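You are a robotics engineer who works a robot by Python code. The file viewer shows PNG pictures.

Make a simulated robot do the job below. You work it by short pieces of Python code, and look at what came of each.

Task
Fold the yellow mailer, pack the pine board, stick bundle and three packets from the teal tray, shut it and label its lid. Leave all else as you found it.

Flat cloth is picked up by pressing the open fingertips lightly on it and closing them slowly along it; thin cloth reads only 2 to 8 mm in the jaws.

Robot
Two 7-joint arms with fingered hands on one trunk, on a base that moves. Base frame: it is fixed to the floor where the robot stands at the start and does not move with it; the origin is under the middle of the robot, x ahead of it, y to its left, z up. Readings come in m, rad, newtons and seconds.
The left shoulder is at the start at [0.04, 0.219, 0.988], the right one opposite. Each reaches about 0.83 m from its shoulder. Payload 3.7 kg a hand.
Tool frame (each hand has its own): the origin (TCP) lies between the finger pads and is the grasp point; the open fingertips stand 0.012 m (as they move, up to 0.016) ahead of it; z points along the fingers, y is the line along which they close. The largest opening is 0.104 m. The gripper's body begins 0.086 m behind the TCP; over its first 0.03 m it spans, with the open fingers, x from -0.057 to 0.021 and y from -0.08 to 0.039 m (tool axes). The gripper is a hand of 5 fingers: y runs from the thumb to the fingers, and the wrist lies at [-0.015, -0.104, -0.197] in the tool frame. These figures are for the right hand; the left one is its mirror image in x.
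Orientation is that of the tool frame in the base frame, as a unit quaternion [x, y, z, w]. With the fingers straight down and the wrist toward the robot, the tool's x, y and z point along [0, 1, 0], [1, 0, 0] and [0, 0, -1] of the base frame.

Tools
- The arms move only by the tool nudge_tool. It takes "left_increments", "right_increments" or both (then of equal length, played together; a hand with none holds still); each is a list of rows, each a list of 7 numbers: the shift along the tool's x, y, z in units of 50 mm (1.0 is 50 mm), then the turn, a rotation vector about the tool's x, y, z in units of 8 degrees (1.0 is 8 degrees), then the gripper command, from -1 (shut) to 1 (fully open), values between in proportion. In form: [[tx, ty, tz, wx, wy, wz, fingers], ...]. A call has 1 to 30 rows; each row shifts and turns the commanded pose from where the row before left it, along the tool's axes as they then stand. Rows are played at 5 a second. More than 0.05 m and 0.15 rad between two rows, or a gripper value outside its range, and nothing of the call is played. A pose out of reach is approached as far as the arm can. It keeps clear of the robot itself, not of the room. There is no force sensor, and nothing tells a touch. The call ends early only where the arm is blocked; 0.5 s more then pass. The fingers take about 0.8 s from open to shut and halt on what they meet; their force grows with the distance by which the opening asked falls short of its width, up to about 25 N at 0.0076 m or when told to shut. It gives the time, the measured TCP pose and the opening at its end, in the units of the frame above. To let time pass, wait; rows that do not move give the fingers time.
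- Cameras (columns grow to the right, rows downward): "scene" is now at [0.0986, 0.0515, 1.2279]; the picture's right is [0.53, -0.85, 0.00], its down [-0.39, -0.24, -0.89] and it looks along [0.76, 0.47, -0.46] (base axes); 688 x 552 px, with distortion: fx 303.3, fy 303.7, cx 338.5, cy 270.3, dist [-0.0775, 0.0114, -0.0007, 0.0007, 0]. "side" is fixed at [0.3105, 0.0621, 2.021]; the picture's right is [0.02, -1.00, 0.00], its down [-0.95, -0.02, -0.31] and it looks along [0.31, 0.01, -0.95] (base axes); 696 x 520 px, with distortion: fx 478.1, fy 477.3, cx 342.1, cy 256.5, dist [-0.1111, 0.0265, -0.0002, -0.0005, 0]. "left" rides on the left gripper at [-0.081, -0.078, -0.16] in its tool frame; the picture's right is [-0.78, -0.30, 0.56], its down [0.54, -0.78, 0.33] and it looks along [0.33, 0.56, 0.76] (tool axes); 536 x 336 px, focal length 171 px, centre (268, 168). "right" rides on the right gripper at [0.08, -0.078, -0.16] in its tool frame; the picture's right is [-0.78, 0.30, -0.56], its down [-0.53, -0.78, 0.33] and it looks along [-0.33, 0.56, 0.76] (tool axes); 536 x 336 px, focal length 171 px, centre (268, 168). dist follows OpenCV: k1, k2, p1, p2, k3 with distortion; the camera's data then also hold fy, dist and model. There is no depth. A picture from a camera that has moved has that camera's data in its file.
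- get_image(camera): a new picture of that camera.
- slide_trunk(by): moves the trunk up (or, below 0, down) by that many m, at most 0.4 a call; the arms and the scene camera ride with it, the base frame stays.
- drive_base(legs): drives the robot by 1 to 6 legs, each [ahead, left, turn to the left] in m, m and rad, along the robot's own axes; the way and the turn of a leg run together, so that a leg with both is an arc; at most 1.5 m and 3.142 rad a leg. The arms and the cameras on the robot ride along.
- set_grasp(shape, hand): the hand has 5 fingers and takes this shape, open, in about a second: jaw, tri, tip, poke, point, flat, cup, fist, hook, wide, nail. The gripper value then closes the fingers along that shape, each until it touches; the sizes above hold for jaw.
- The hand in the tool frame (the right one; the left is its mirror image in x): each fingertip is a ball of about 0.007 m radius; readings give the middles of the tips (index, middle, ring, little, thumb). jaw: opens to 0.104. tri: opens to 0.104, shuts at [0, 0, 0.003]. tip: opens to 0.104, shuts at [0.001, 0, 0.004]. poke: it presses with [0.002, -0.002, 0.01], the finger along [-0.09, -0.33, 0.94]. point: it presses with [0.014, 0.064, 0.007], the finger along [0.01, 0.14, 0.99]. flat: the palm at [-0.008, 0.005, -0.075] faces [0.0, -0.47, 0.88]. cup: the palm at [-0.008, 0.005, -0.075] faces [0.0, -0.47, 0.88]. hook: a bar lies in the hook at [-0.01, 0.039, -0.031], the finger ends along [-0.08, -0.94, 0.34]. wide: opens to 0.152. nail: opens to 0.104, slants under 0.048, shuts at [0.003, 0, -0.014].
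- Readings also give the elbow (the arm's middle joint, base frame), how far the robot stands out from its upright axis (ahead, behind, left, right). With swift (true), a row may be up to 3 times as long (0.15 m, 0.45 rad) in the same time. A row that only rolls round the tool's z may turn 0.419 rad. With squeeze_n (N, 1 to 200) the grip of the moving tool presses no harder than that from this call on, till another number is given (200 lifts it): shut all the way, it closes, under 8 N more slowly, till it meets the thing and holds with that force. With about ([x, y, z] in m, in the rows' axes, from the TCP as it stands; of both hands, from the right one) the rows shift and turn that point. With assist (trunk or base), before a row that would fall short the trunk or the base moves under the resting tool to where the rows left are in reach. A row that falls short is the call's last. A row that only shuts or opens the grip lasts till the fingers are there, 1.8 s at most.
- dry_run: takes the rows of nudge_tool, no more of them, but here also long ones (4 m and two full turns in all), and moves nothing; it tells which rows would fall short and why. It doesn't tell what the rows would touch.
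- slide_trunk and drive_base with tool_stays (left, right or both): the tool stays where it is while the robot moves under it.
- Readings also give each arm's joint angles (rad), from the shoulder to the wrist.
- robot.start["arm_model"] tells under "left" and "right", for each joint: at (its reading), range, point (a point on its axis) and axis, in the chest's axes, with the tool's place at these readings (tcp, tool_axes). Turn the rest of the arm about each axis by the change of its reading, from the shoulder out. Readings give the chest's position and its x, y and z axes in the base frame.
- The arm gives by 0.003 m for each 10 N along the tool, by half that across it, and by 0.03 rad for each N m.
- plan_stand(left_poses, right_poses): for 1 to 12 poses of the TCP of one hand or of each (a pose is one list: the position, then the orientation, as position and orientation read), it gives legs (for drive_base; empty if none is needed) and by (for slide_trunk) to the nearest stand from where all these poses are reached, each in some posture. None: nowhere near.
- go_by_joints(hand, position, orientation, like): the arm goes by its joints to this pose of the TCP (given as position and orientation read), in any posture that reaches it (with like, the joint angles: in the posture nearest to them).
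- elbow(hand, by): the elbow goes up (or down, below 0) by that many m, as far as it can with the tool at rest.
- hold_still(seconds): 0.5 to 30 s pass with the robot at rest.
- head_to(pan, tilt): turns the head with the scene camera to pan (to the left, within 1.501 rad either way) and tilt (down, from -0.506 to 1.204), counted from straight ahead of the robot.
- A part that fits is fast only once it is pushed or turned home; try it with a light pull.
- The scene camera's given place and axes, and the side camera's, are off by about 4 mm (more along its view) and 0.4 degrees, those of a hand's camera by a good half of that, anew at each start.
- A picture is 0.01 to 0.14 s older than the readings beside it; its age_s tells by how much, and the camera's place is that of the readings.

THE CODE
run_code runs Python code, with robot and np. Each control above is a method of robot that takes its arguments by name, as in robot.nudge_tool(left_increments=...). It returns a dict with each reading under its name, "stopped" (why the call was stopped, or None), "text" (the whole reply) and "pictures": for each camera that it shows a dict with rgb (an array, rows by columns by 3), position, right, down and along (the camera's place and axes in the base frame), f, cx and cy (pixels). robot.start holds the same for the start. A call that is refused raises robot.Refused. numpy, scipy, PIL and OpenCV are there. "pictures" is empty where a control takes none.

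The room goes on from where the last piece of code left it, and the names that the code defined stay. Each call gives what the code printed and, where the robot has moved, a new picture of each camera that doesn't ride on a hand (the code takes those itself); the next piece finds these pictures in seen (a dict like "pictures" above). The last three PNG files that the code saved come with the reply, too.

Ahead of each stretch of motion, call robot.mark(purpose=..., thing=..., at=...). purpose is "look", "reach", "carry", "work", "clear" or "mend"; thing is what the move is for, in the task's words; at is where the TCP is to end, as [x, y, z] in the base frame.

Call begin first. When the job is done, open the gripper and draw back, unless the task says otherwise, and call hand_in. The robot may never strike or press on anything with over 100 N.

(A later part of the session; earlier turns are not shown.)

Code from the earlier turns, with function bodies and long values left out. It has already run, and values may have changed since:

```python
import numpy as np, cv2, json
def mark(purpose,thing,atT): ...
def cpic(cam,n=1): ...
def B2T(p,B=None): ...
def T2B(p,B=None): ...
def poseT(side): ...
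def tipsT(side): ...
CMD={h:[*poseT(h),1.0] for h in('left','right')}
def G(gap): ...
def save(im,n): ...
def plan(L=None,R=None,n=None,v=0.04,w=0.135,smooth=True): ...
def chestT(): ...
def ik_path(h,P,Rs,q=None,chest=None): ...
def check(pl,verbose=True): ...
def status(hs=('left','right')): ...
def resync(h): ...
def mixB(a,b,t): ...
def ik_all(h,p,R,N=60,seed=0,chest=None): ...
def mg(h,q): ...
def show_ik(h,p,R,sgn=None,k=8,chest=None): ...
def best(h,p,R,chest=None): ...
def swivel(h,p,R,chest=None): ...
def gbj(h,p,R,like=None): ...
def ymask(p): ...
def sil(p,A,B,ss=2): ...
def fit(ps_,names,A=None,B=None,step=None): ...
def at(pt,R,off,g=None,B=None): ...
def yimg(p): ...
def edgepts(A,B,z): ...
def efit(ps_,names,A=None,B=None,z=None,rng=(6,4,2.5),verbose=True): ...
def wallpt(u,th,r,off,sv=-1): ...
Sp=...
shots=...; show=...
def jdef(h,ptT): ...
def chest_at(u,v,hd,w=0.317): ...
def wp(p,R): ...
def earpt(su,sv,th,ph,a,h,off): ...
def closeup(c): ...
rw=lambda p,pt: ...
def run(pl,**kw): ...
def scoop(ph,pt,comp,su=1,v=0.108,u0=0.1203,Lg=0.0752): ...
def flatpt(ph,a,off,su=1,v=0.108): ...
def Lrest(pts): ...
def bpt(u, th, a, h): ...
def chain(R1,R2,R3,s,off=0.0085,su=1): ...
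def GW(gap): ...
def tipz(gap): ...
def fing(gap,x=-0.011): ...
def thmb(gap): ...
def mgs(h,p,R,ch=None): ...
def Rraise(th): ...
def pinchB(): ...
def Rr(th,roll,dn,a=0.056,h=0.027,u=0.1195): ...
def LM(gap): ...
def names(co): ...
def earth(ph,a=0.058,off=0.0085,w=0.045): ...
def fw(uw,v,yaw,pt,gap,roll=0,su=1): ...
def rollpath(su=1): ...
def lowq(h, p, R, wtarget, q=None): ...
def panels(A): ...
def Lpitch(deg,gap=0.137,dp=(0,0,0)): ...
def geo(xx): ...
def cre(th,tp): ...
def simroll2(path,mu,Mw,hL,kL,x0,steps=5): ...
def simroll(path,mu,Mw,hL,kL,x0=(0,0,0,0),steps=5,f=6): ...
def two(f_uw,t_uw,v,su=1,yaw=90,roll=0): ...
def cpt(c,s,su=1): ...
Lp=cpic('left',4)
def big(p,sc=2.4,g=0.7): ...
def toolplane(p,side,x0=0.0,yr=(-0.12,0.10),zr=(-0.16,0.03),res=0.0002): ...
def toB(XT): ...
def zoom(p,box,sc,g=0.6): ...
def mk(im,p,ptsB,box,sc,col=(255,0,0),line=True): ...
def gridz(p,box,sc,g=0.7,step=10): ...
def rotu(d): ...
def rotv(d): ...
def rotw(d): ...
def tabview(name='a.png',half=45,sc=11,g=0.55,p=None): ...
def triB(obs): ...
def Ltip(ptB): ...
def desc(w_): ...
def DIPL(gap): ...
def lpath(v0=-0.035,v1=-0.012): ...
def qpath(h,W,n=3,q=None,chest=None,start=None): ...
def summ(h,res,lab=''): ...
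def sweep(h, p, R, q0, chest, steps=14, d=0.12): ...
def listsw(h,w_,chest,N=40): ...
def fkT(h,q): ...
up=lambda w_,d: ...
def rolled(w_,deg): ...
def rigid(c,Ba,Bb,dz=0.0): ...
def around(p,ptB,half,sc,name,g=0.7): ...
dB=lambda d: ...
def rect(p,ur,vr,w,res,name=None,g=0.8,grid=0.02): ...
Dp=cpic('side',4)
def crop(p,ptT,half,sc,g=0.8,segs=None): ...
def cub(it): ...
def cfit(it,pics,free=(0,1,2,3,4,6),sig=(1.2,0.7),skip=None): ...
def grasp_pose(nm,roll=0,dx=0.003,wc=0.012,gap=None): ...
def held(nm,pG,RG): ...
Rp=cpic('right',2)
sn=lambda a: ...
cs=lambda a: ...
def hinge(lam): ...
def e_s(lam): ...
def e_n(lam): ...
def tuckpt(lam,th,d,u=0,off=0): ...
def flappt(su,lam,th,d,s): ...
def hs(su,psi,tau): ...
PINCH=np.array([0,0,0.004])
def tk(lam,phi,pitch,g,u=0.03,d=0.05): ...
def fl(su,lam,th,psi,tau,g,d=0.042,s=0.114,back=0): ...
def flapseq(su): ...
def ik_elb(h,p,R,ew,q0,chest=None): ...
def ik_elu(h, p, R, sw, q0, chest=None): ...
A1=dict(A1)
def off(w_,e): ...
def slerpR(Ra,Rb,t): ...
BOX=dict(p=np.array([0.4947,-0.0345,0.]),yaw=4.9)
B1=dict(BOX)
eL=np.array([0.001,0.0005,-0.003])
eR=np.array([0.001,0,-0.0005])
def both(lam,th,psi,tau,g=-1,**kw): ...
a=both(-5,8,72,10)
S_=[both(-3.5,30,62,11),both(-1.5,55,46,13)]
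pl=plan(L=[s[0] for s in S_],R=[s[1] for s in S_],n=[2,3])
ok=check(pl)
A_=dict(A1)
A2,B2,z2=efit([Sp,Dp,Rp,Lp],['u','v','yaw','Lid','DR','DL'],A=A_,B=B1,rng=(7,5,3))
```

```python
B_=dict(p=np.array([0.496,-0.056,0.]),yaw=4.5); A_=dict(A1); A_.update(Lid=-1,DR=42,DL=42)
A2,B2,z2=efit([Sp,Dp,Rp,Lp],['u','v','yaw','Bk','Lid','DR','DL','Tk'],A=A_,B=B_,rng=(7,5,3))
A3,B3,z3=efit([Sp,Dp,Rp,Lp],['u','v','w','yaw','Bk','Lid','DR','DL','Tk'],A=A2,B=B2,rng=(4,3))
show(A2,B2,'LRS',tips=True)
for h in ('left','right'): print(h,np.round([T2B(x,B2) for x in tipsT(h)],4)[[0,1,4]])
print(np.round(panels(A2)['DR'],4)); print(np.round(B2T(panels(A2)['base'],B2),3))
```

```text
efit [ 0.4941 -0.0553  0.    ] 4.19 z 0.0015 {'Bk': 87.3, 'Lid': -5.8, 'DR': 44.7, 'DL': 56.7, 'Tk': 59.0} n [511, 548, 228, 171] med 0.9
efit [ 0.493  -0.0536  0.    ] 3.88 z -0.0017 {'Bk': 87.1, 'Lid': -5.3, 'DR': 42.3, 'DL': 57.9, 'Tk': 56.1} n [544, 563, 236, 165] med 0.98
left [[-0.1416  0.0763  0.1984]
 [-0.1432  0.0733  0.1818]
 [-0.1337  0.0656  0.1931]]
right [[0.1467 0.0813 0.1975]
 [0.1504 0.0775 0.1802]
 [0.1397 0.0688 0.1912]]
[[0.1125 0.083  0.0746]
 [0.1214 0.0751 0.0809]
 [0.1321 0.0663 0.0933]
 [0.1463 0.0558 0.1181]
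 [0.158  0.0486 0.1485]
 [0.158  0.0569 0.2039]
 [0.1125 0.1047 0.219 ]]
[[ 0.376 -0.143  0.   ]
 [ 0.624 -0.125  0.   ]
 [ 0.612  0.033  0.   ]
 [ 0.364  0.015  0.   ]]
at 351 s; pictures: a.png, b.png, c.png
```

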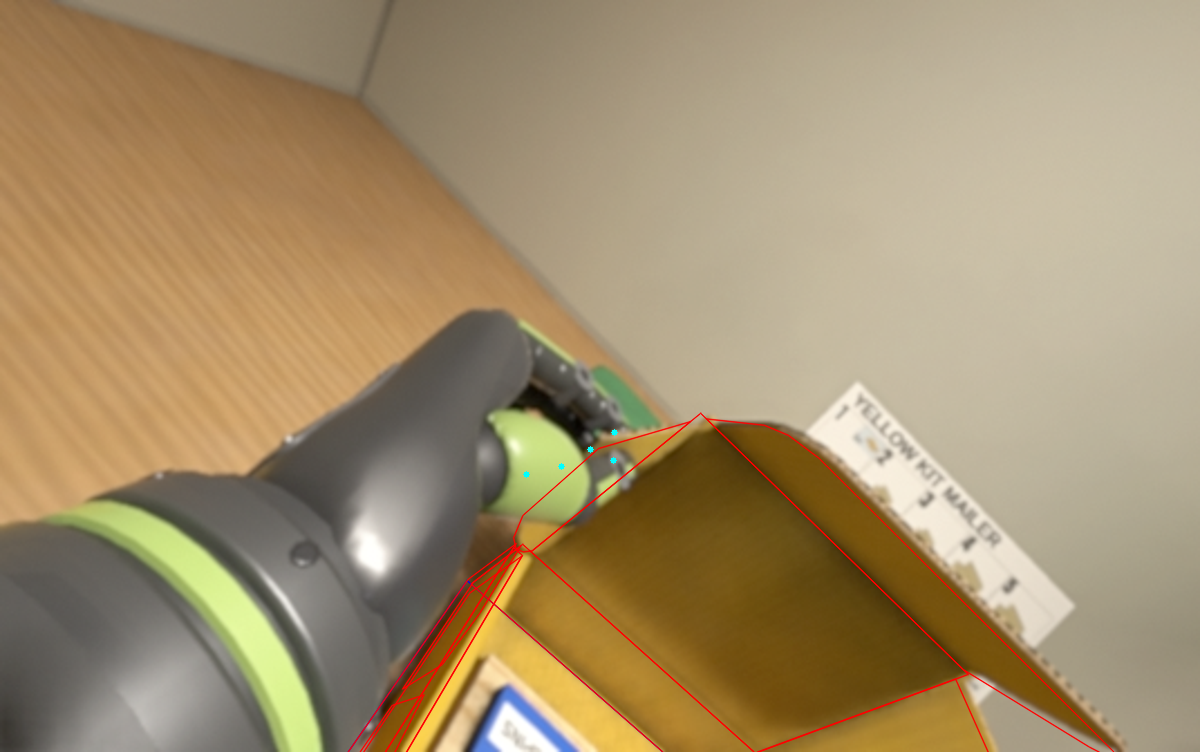

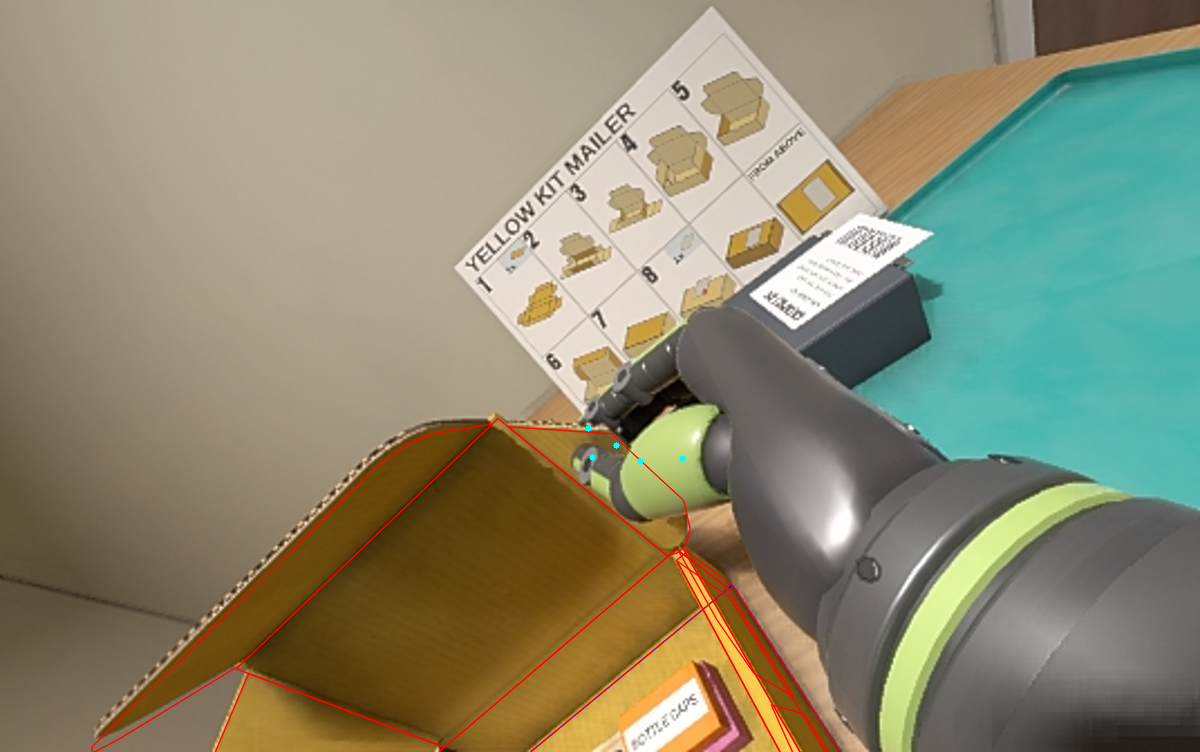

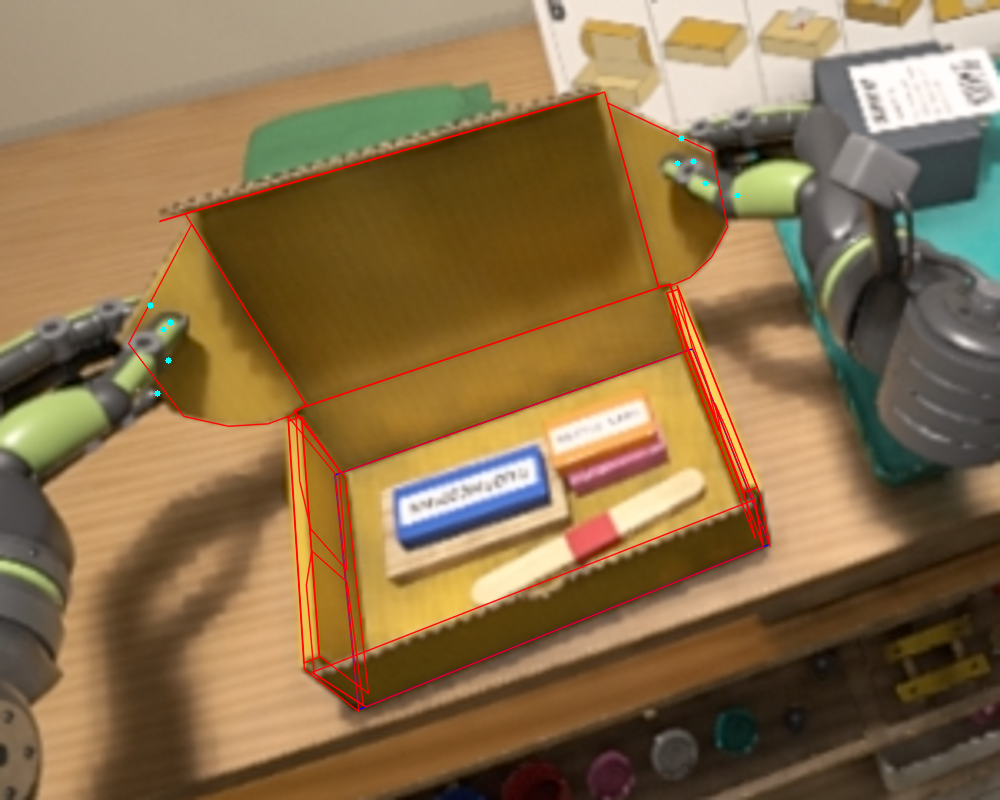

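```python
BOX=dict(p=np.array([0.4942,-0.0553,0.]),yaw=4.2); B1=dict(BOX)
def errs():
    return [poseT(h)[0]-CMD[h][0] for h in ('left','right')]
def pinchB(h,B=None):
    p,R_=poseT(h); return T2B(p+R_@PINCH,B)
def ds(h,lam,hv=None,B=None):
    H=hinge(lam); 
    if hv is not None: H[1]=hv
    x=pinchB(h,B); r=x-H; s=r@e_s(lam); n=r@e_n(lam); l=abs(x[0])-0.1125
    return round(float(np.hypot(n,l)),4),round(float(s),4),round(float(np.degrees(np.arctan2(n,l))),1)
print([ds(h,-8.5,0.0827) for h in ('left','right')],errs())
DS={h:ds(h,-8.5,0.0827) for h in ('left','right')}
def hinge(lam): return np.array([0,np.interp(lam,[-5,30],[0.083,0.0805]),0.0745])
def both(lam,th,psi,tau,g=-1,dw=0,dv=0):
    return [off(fl(su,lam,th,psi,tau,g,d=DS[h][0],s=DS[h][1]),e-np.array([0,dv,dw])) for su,h,e in ((-1,'left',eL),(1,'right',eR))]
eL,eR=errs()
S_=[both(-1,72,36,14,dw=-0.002),both(8,96,28,15,dw=-0.003)]
for s in S_: print([np.round(T2B(x[0]),4) for x in s])
print([np.round(T2B(CMD[h][0]),4) for h in ('left','right')])
pl=plan(L=[s[0] for s in S_],R=[s[1] for s in S_],n=[2,2]); ok=check(pl)
```

```text
[(0.0388, 0.1147, 48.3), (0.0393, 0.1141, 37.4)] [array([-0.00192948, -0.00156252, -0.00016134]), array([0.0067188 , 0.00019201, 0.00103866])]
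[array([-0.1247,  0.0461,  0.189 ]), array([0.1202, 0.0445, 0.1872])]
[array([-0.1082,  0.0259,  0.1809]), array([0.1035, 0.0244, 0.179 ])]
[array([-0.139 ,  0.0696,  0.1933]), array([0.1398, 0.0735, 0.1908])]
left 4 rows; ik err 0.0002 q end [-0.28 -0.31 -0.05  2.41 -0.39 -0.73  1.44] elbow min u,w 0.315 0.065 max v -0.461 wrist min u,w 0.301 0.217
right 4 rows; ik err 0.0002 q end [ 0.44  0.31 -1.13  2.16 -0.75 -1.56  2.53] elbow min u,w 0.874 0.106 max v -0.304 wrist min u,w 0.611 0.216
dry: every row is in reach
at 351 s; pictures: scene, side
```

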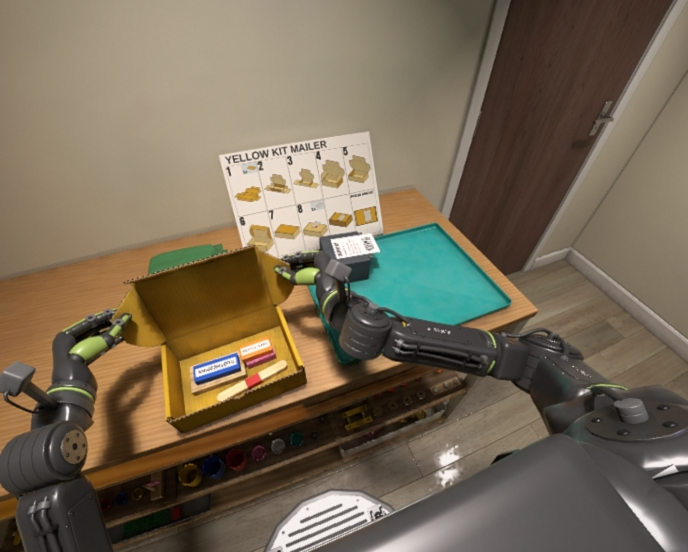

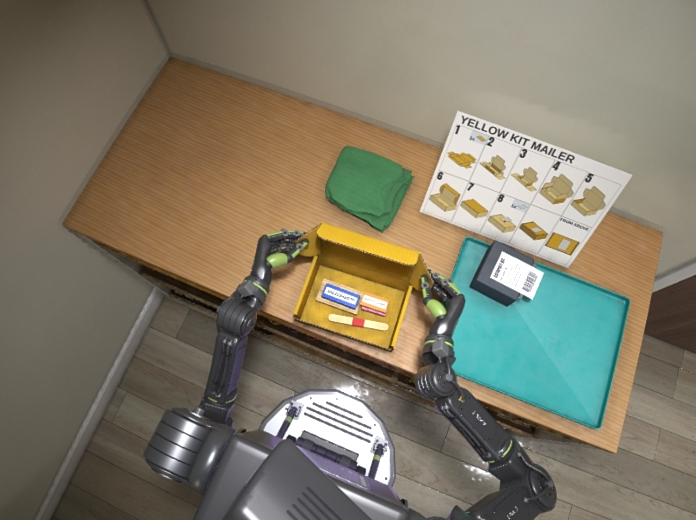

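```python
S2=S_+[both(20,96,28,18,dw=-0.002,dv=0.002),both(35,96,28,22,dw=-0.001,dv=0.012),both(50,96,28,25,dv=0.026)]
pl2=plan(L=[s[0] for s in S2],R=[s[1] for s in S2],n=[2,2,2,2,2]); ok2=check(pl2)
if ok and ok2:
    run(pl,squeeze_n=9)
    shots(2); A_=dict(A2); A_.update(Bk=87,Lid=11,DR=95,DL=95,Tk=55)
    A2,B2,z2=efit([Sp,Dp,Rp,Lp],['u','v','yaw','Bk','Lid','DR','DL'],A=A_,B=B1,rng=(7,5,3))
    show(A2,B2,'LRS',tips=True)
    for h in ('left','right'): print(h,np.round([T2B(x,B2) for x in tipsT(h)],4)[[0,1,3,4]])
```

```text
left 10 rows; ik err 0.0002 q end [-0.43 -0.31 -0.08  2.4  -0.47 -0.73  1.43] elbow min u,w 0.315 0.065 max v -0.461 wrist min u,w 0.301 0.19
right 10 rows; ik err 0.0002 q end [ 0.35  0.33 -1.18  2.16 -0.73 -1.62  2.48] elbow min u,w 0.874 0.097 max v -0.304 wrist min u,w 0.61 0.188
dry: every row is in reach
TEXT: ["left joints allow a turn about the tool's z of: [2.793, -0.873]", "right joints allow a turn about the tool's z of: [1.222, -6.283]"]
left T [ 0.3807 -0.0389  0.1841] err mm [-3.7 -1.5  3.2] deg [0.6 0.4 0.8] gap 0.0001 q [-0.175, 0.246, -0.34, 2.417, -0.677, -1.068, 2.121] elbow [ 0.28 -0.49  0.07]
right T [ 0.6044 -0.0242  0.1815] err mm [ 8.7 -0.8  2.5] deg [ 0.6  0.3 -1.3] gap 0.0001 q [0.428, 0.326, -1.117, 2.18, -0.763, -1.566, 2.534] elbow [ 0.87 -0.31  0.1 ]
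efit [ 0.4911 -0.0568  0.    ] 4.52 z 0.0015 {'Bk': 85.8, 'Lid': 10.9, 'DR': 94.2, 'DL': 108.5} n [272, 436, 149, 68] med 0.83
left [[-0.1123  0.035   0.189 ]
 [-0.1144  0.0318  0.1713]
 [-0.1236  0.0078  0.1451]
 [-0.0998  0.0258  0.1833]]
right [[0.1198 0.0344 0.1869]
 [0.1224 0.0293 0.1695]
 [0.1362 0.0075 0.1431]
 [0.1052 0.0216 0.1806]]
at 353 s; pictures: scene, side, a.png, b.png, c.png
```

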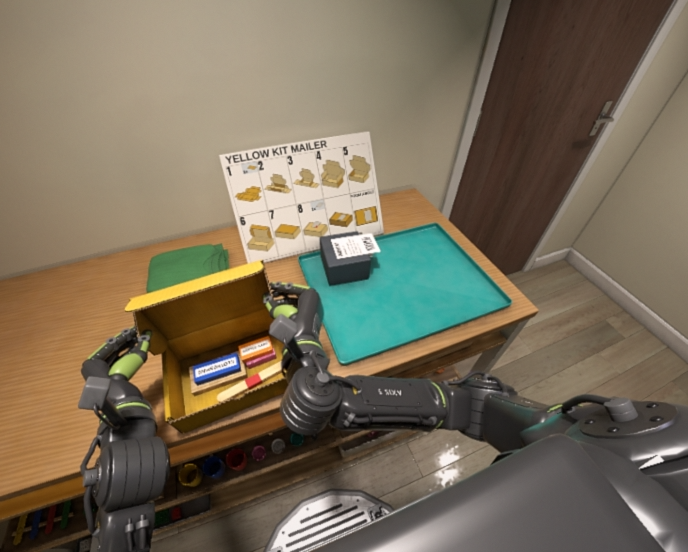

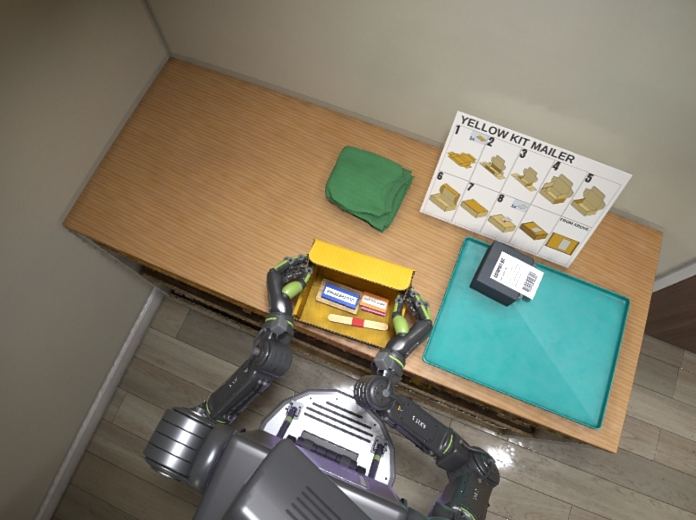

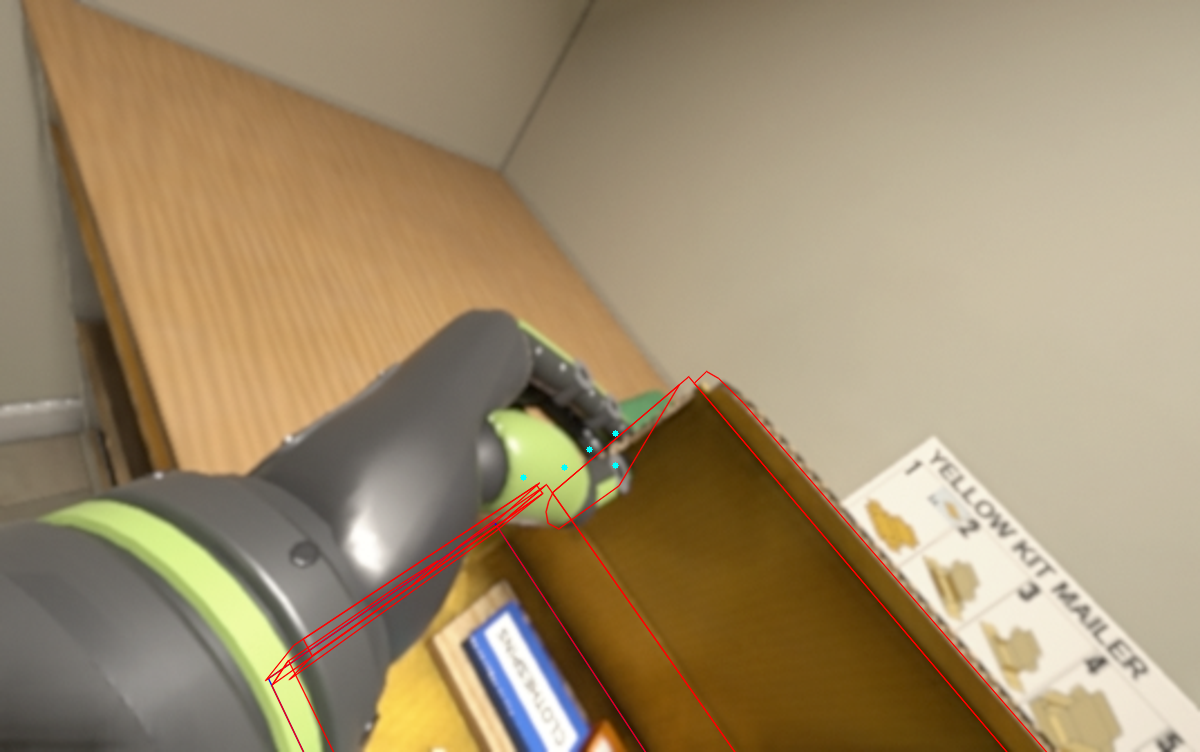

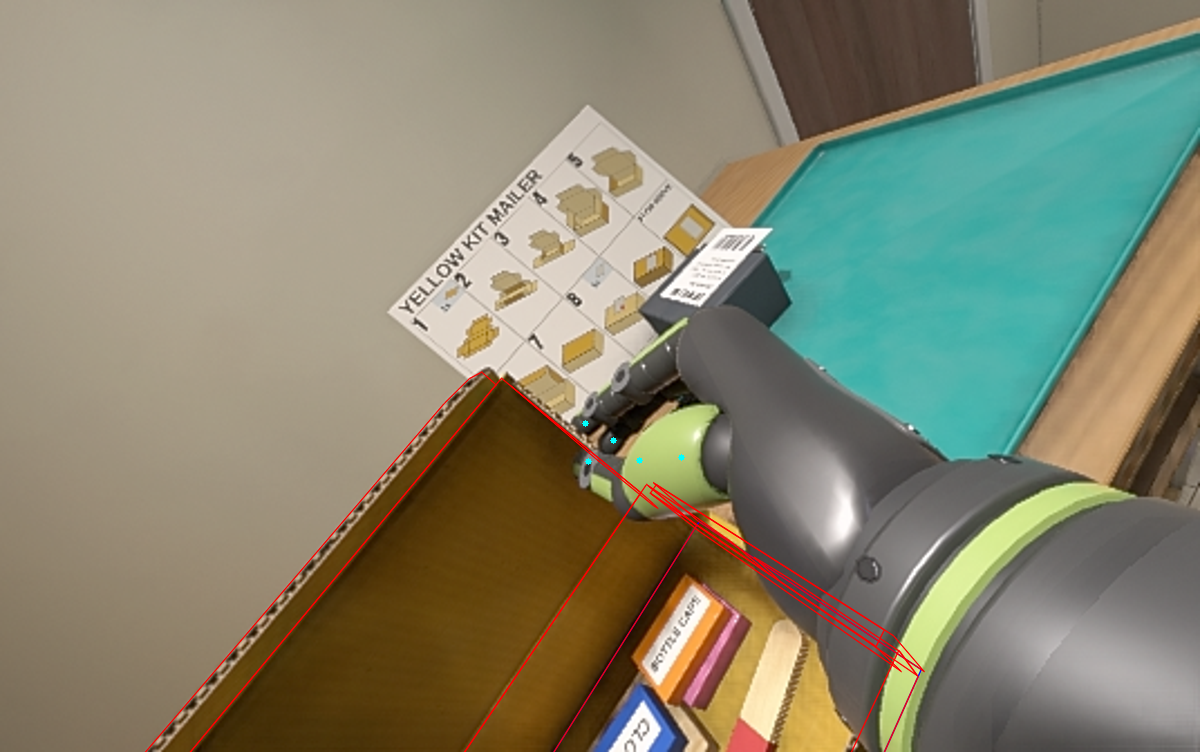

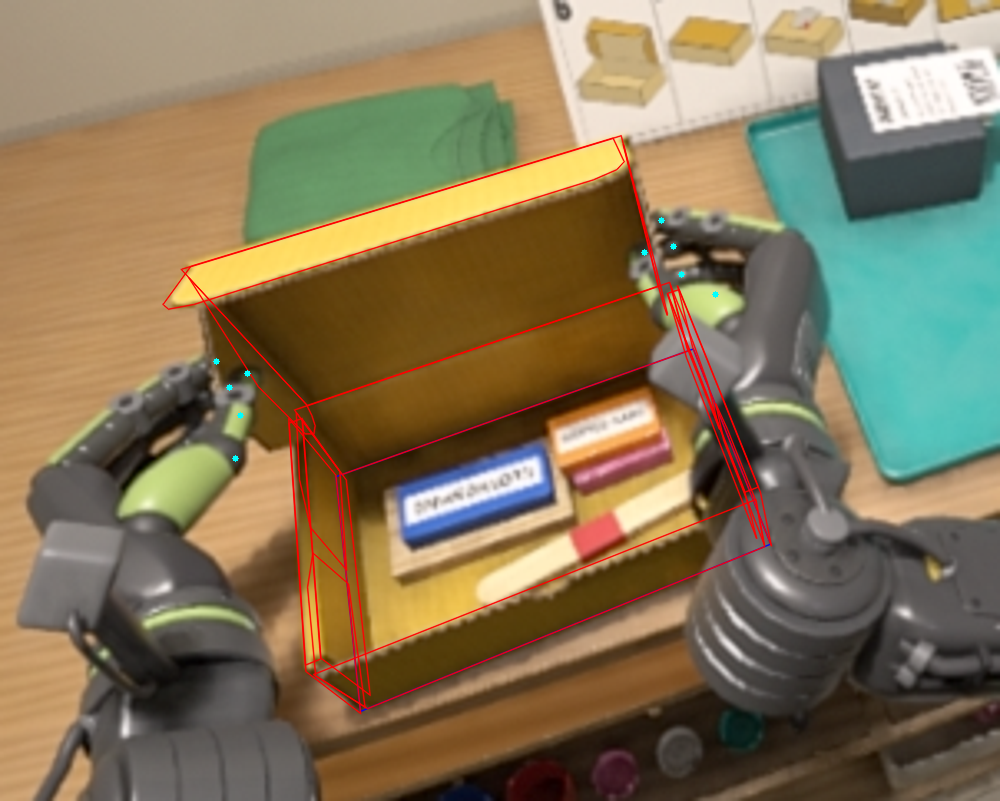

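```python
Sp=cpic('scene',5); Dp=cpic('side',4)
def segs_of(P): return [(P[i],P[(i+1)%len(P)]) for i in range(len(P))]
A_=dict(A2); A_.update(DR=90,DL=90)
A3,B3,z3=efit([Sp,Dp],['u','v','yaw','Lid'],A=A_,B=B2,rng=(4,3))
PN=panels(A3)
sg=segs_of(B2T(PN['DL'],B3))+segs_of(B2T(PN['DR'],B3))+segs_of(B2T(PN['Lid'],B3))
save(np.vstack([np.hstack([crop(Sp,B2T([su*0.11,0.04,0.15],B3),36,9,segs=s_,g=0.6) for su in(-1,1)]) for s_ in (None,sg)]),'a.png')
save(np.vstack([np.hstack([crop(Dp,B2T([su*0.11,0.04,0.15],B3),30,10,segs=s_,g=0.6) for su in(-1,1)]) for s_ in (None,sg)]),'b.png')
```

```text
efit [ 0.4917 -0.0573  0.    ] 4.32 z 0.0015 {'Lid': 10.7} n [281, 427] med 0.97
at 353 s; pictures: a.png, b.png
```

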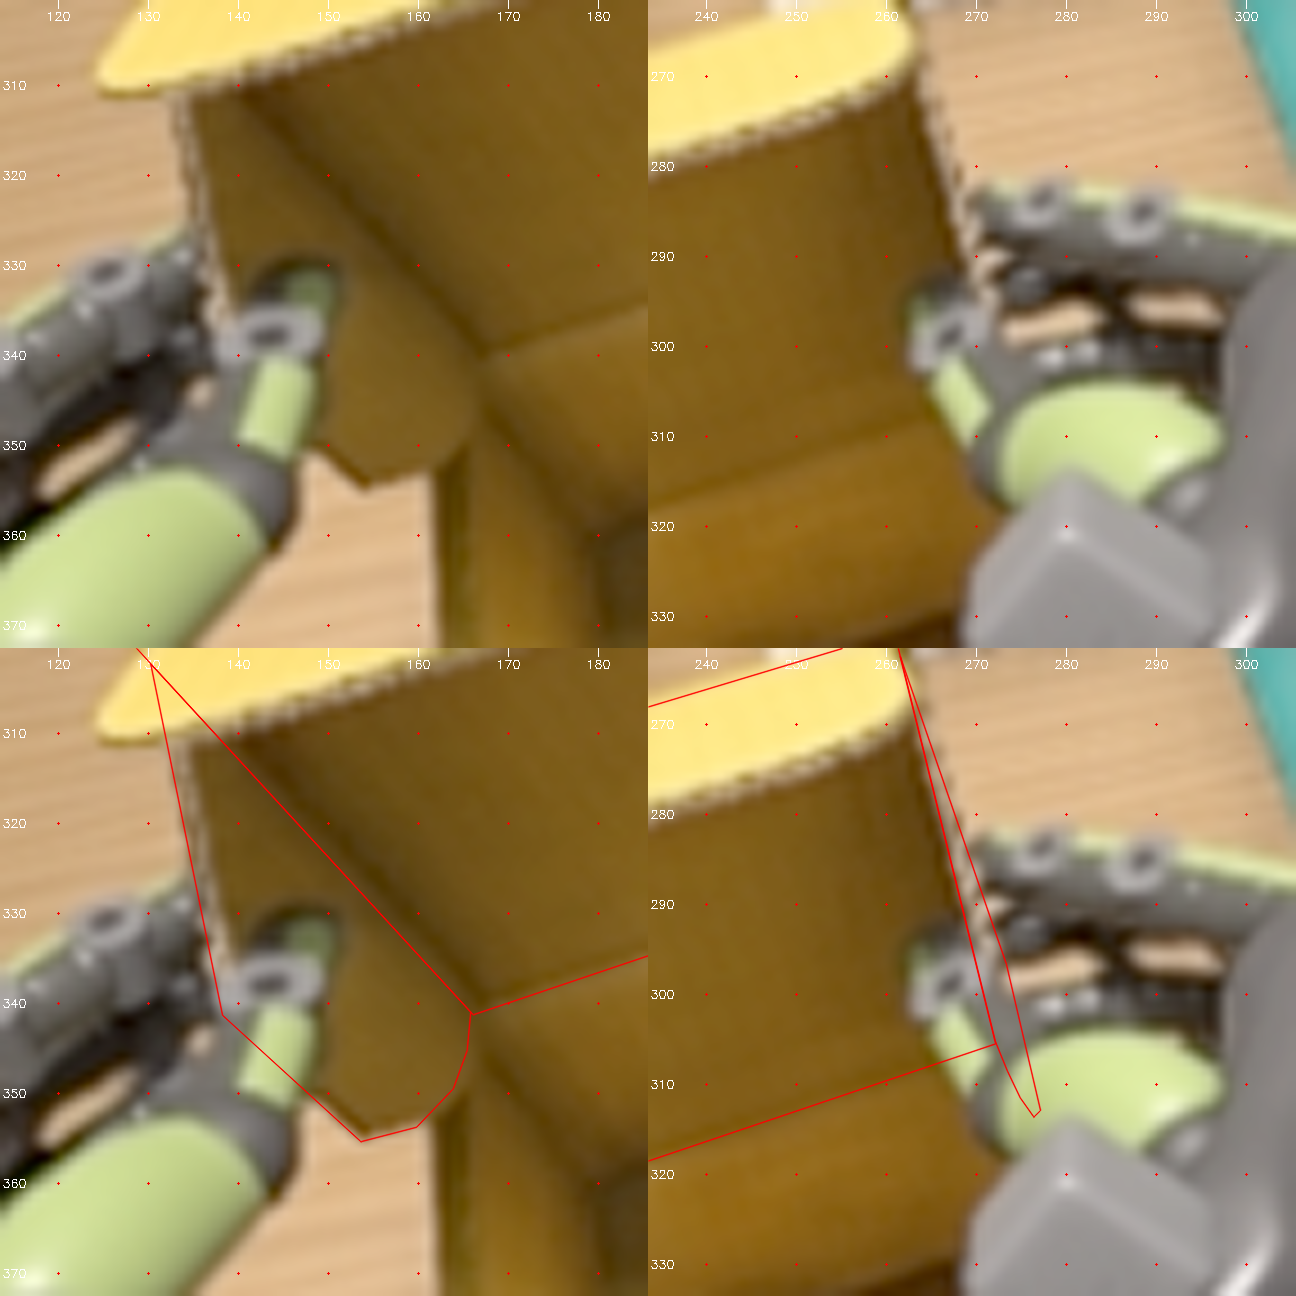

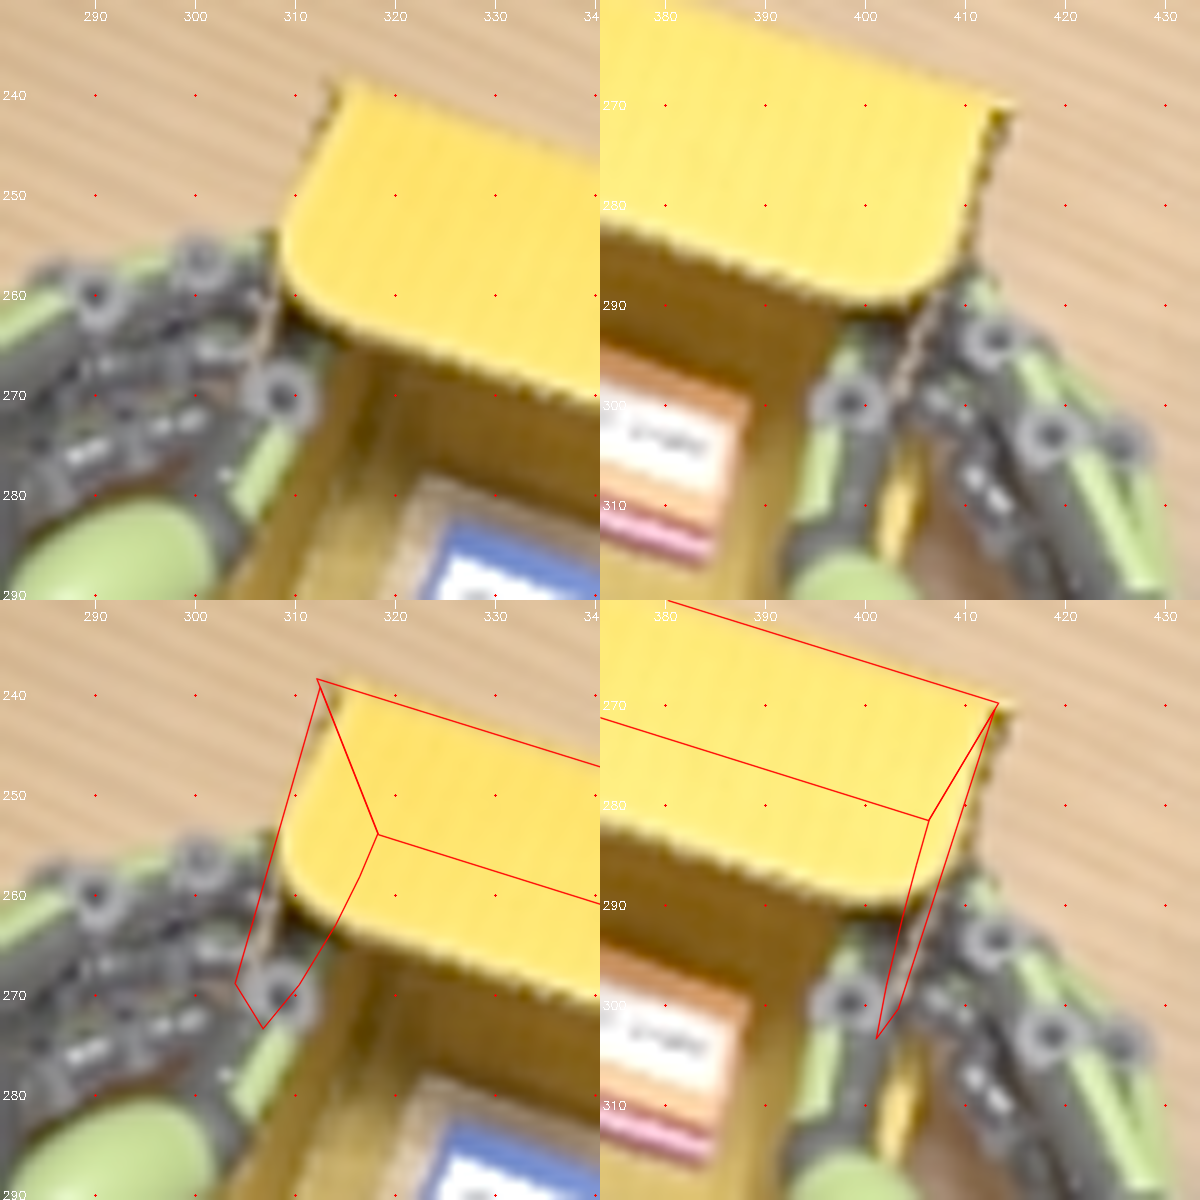

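```python
BOX=dict(p=np.array([0.4925,-0.057,0.]),yaw=4.3); B1=dict(BOX)
DS={h:ds(h,6.5,0.0847) for h in ('left','right')}; print(DS)
def hinge(lam): return np.array([0,np.interp(lam,[6,30],[0.0847,0.081]),0.0745])
eL,eR=errs()
thL,thR=DS['left'][2]+6.0,DS['right'][2]+5.0
def both(lam,psi,tau,g=-1,dw=0,dv=0):
    return [off(fl(su,lam,th,psi,tau,g,d=DS[h][0],s=DS[h][1]),e-np.array([0,dv,dw])) for su,h,e,th in ((-1,'left',eL,thL),(1,'right',eR,thR))]
S_=[both(18,28,17,dw=-0.0005,dv=0.001),both(34,28,21,dv=0.006)]
for s in S_: print([np.round(T2B(x[0]),4) for x in s])
print([np.round(T2B(CMD[h][0]),4) for h in ('left','right')])
pl=plan(L=[s[0] for s in S_],R=[s[1] for s in S_],n=[2,3]); ok=check(pl)
if ok:
    run(pl,squeeze_n=8)
    shots(3); A_=dict(A3); A_.update(Bk=88,Lid=36,DR=96,DL=96,Tk=55); B_=dict(p=B1['p']+[0,0.005,0],yaw=4.3)
    A2,B2,z2=efit([Sp,Dp,Rp,Lp],['u','v','yaw','Lid','Tk'],A=A_,B=B_,rng=(7,5,3))
    show(A2,B2,'LRS',tips=True)
    for h in ('left','right'): print(h,np.round([T2B(x,B2) for x in tipsT(h)],4)[[0,1,3,4]])
```

```text
{'left': (0.0423, 0.1141, 95.6), 'right': (0.0445, 0.1118, 90.3)}
[array([-0.1019,  0.007 ,  0.1677]), array([0.1016, 0.0052, 0.1654])]
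[array([-0.1015, -0.0133,  0.1442]), array([ 0.1019, -0.0141,  0.1414])]
[array([-0.1064,  0.0277,  0.1809]), array([0.1054, 0.0258, 0.179 ])]
left 5 rows; ik err 0.0001 q end [-0.32  0.25 -0.39  2.45 -0.75 -1.08  2.12] elbow min u,w 0.282 0.073 max v -0.484 wrist min u,w 0.402 0.201
right 5 rows; ik err 0.0001 q end [ 0.35  0.32 -1.2   2.21 -0.79 -1.63  2.49] elbow min u,w 0.873 0.094 max v -0.313 wrist min u,w 0.608 0.198
dry: every row is in reach
TEXT: ["left joints allow a turn about the tool's z of: [2.793, -0.349]", "right joints allow a turn about the tool's z of: [1.222, -6.283]"]
left T [ 0.3886 -0.0822  0.1463] err mm [-3.7 -4.3  2.1] deg [1.  0.1 1.1] gap 0.0001 q [-0.332, 0.243, -0.4, 2.454, -0.792, -1.073, 2.14] elbow [ 0.29 -0.53  0.08]
right T [ 0.6027 -0.0654  0.1421] err mm [ 7.5 -1.9  0.7] deg [ 0.8  0.  -1.1] gap 0.0001 q [0.333, 0.333, -1.189, 2.217, -0.819, -1.63, 2.499] elbow [ 0.88 -0.34  0.1 ]
efit [ 0.496  -0.0547  0.    ] 4.28 z 0.0015 {'Lid': 32.5, 'Tk': 59.6} n [283, 419, 257, 186] med 0.92
left [[-0.1149 -0.0081  0.1518]
 [-0.1154 -0.0153  0.1333]
 [-0.1254 -0.0416  0.1098]
 [-0.1003 -0.0203  0.1451]]
right [[ 0.112  -0.0064  0.1479]
 [ 0.1111 -0.0143  0.1299]
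 [ 0.1285 -0.0378  0.1064]
 [ 0.095  -0.0211  0.1407]]
at 355 s; pictures: scene, side, a.png, b.png, c.png
```

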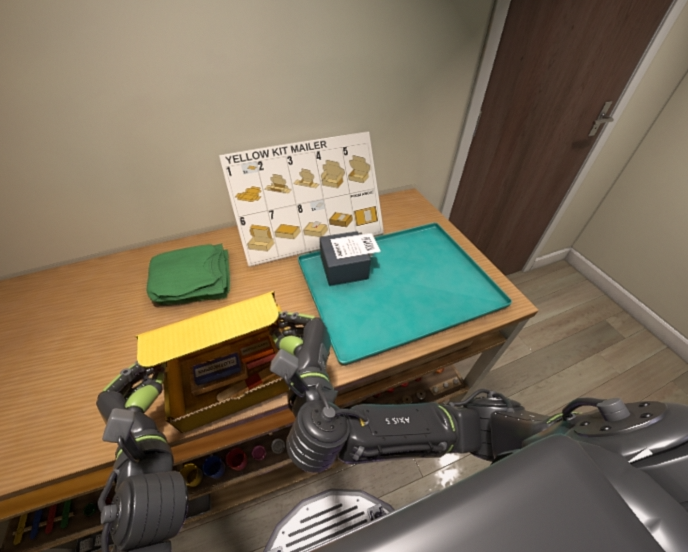

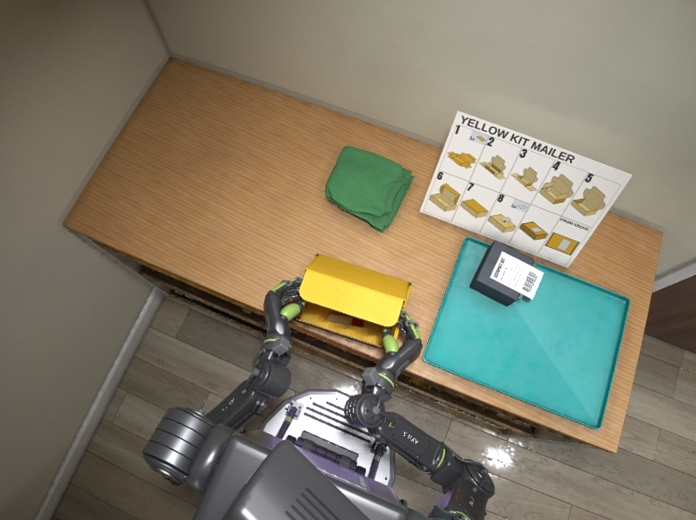

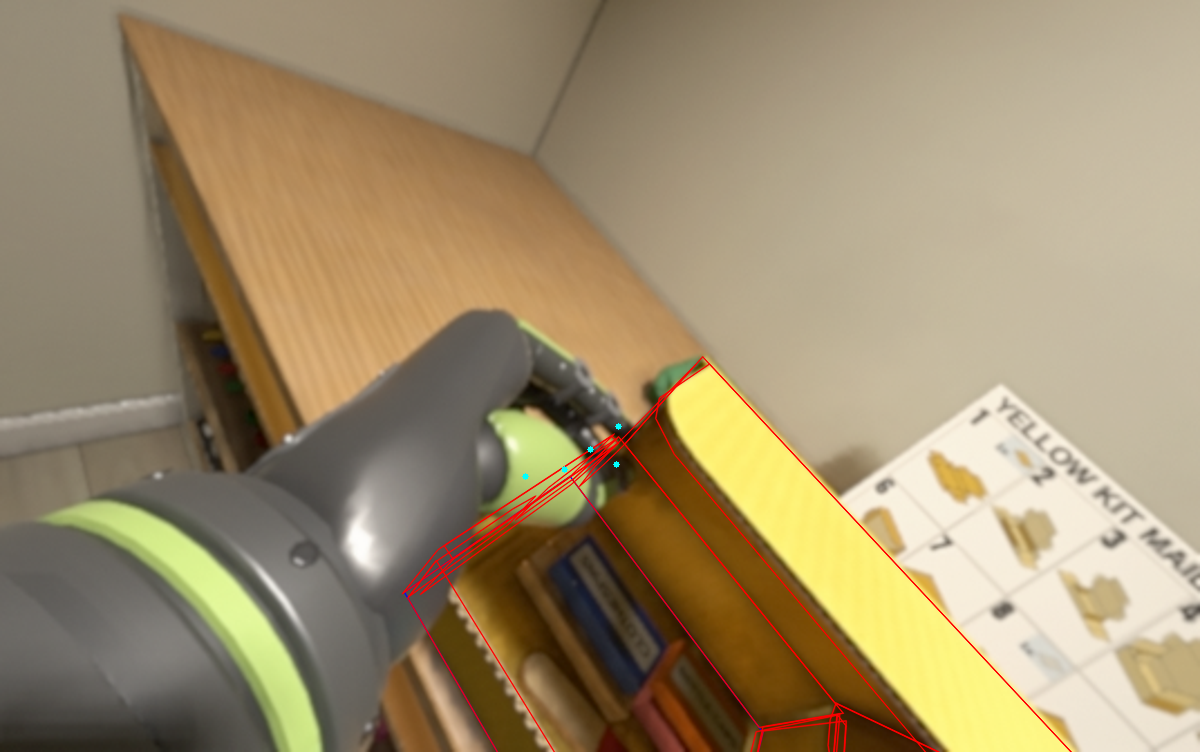

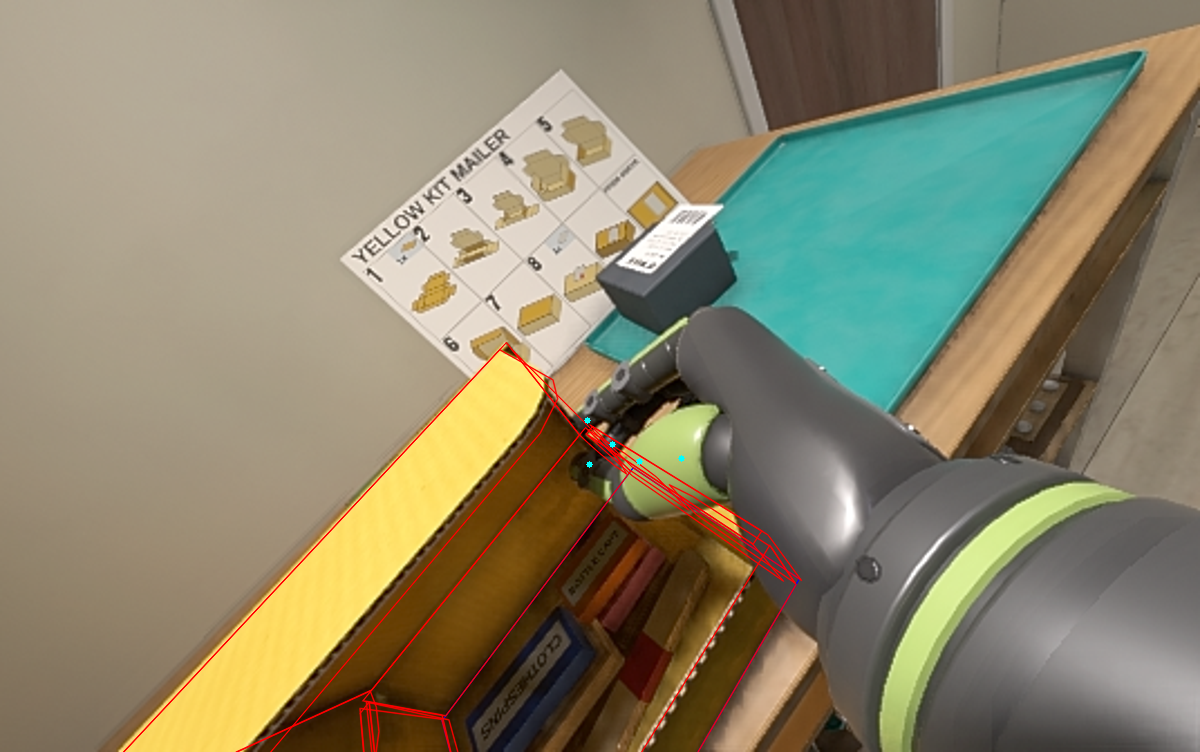

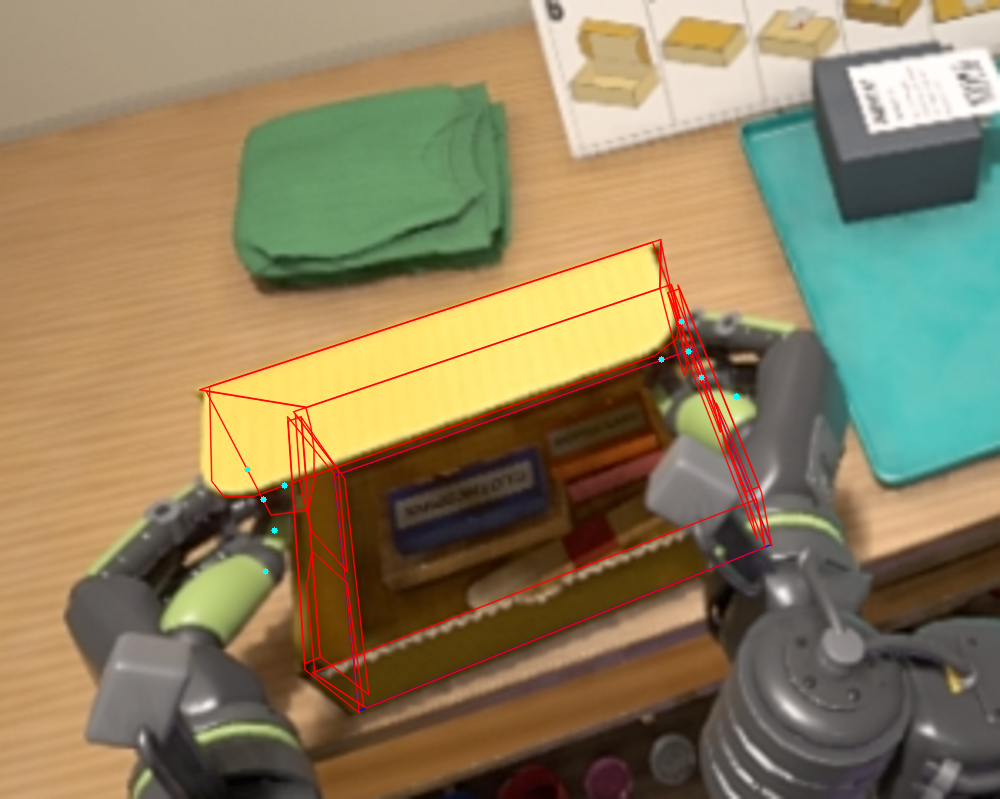

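```python
Lp=cpic('left',5); Rp=cpic('right',5); Sp=cpic('scene',5)
save(np.hstack([gridz(Rp,(90,266,230,336),5,g=0.45),gridz(Lp,(320,266,460,336),5,g=0.45)]),'a.png')
save(np.hstack([crop(Sp,B2T([su*0.11,0.02,0.09],B2),30,11,g=0.45) for su in(-1,1)]),'b.png')
A3,B3,z3=efit([Sp,Dp,Rp,Lp],['u','v','yaw','Bk','Lid','Tk','F'],A=A2,B=dict(p=np.array([0.494,-0.058,0]),yaw=4.3),rng=(4,3))
```

```text
efit [ 0.4959 -0.0549  0.    ] 4.47 z 0.0015 {'Bk': 87.8, 'Lid': 32.8, 'Tk': 59.4, 'F': 83.1} n [294, 408, 243, 175] med 0.91
at 355 s; pictures: a.png, b.png
```

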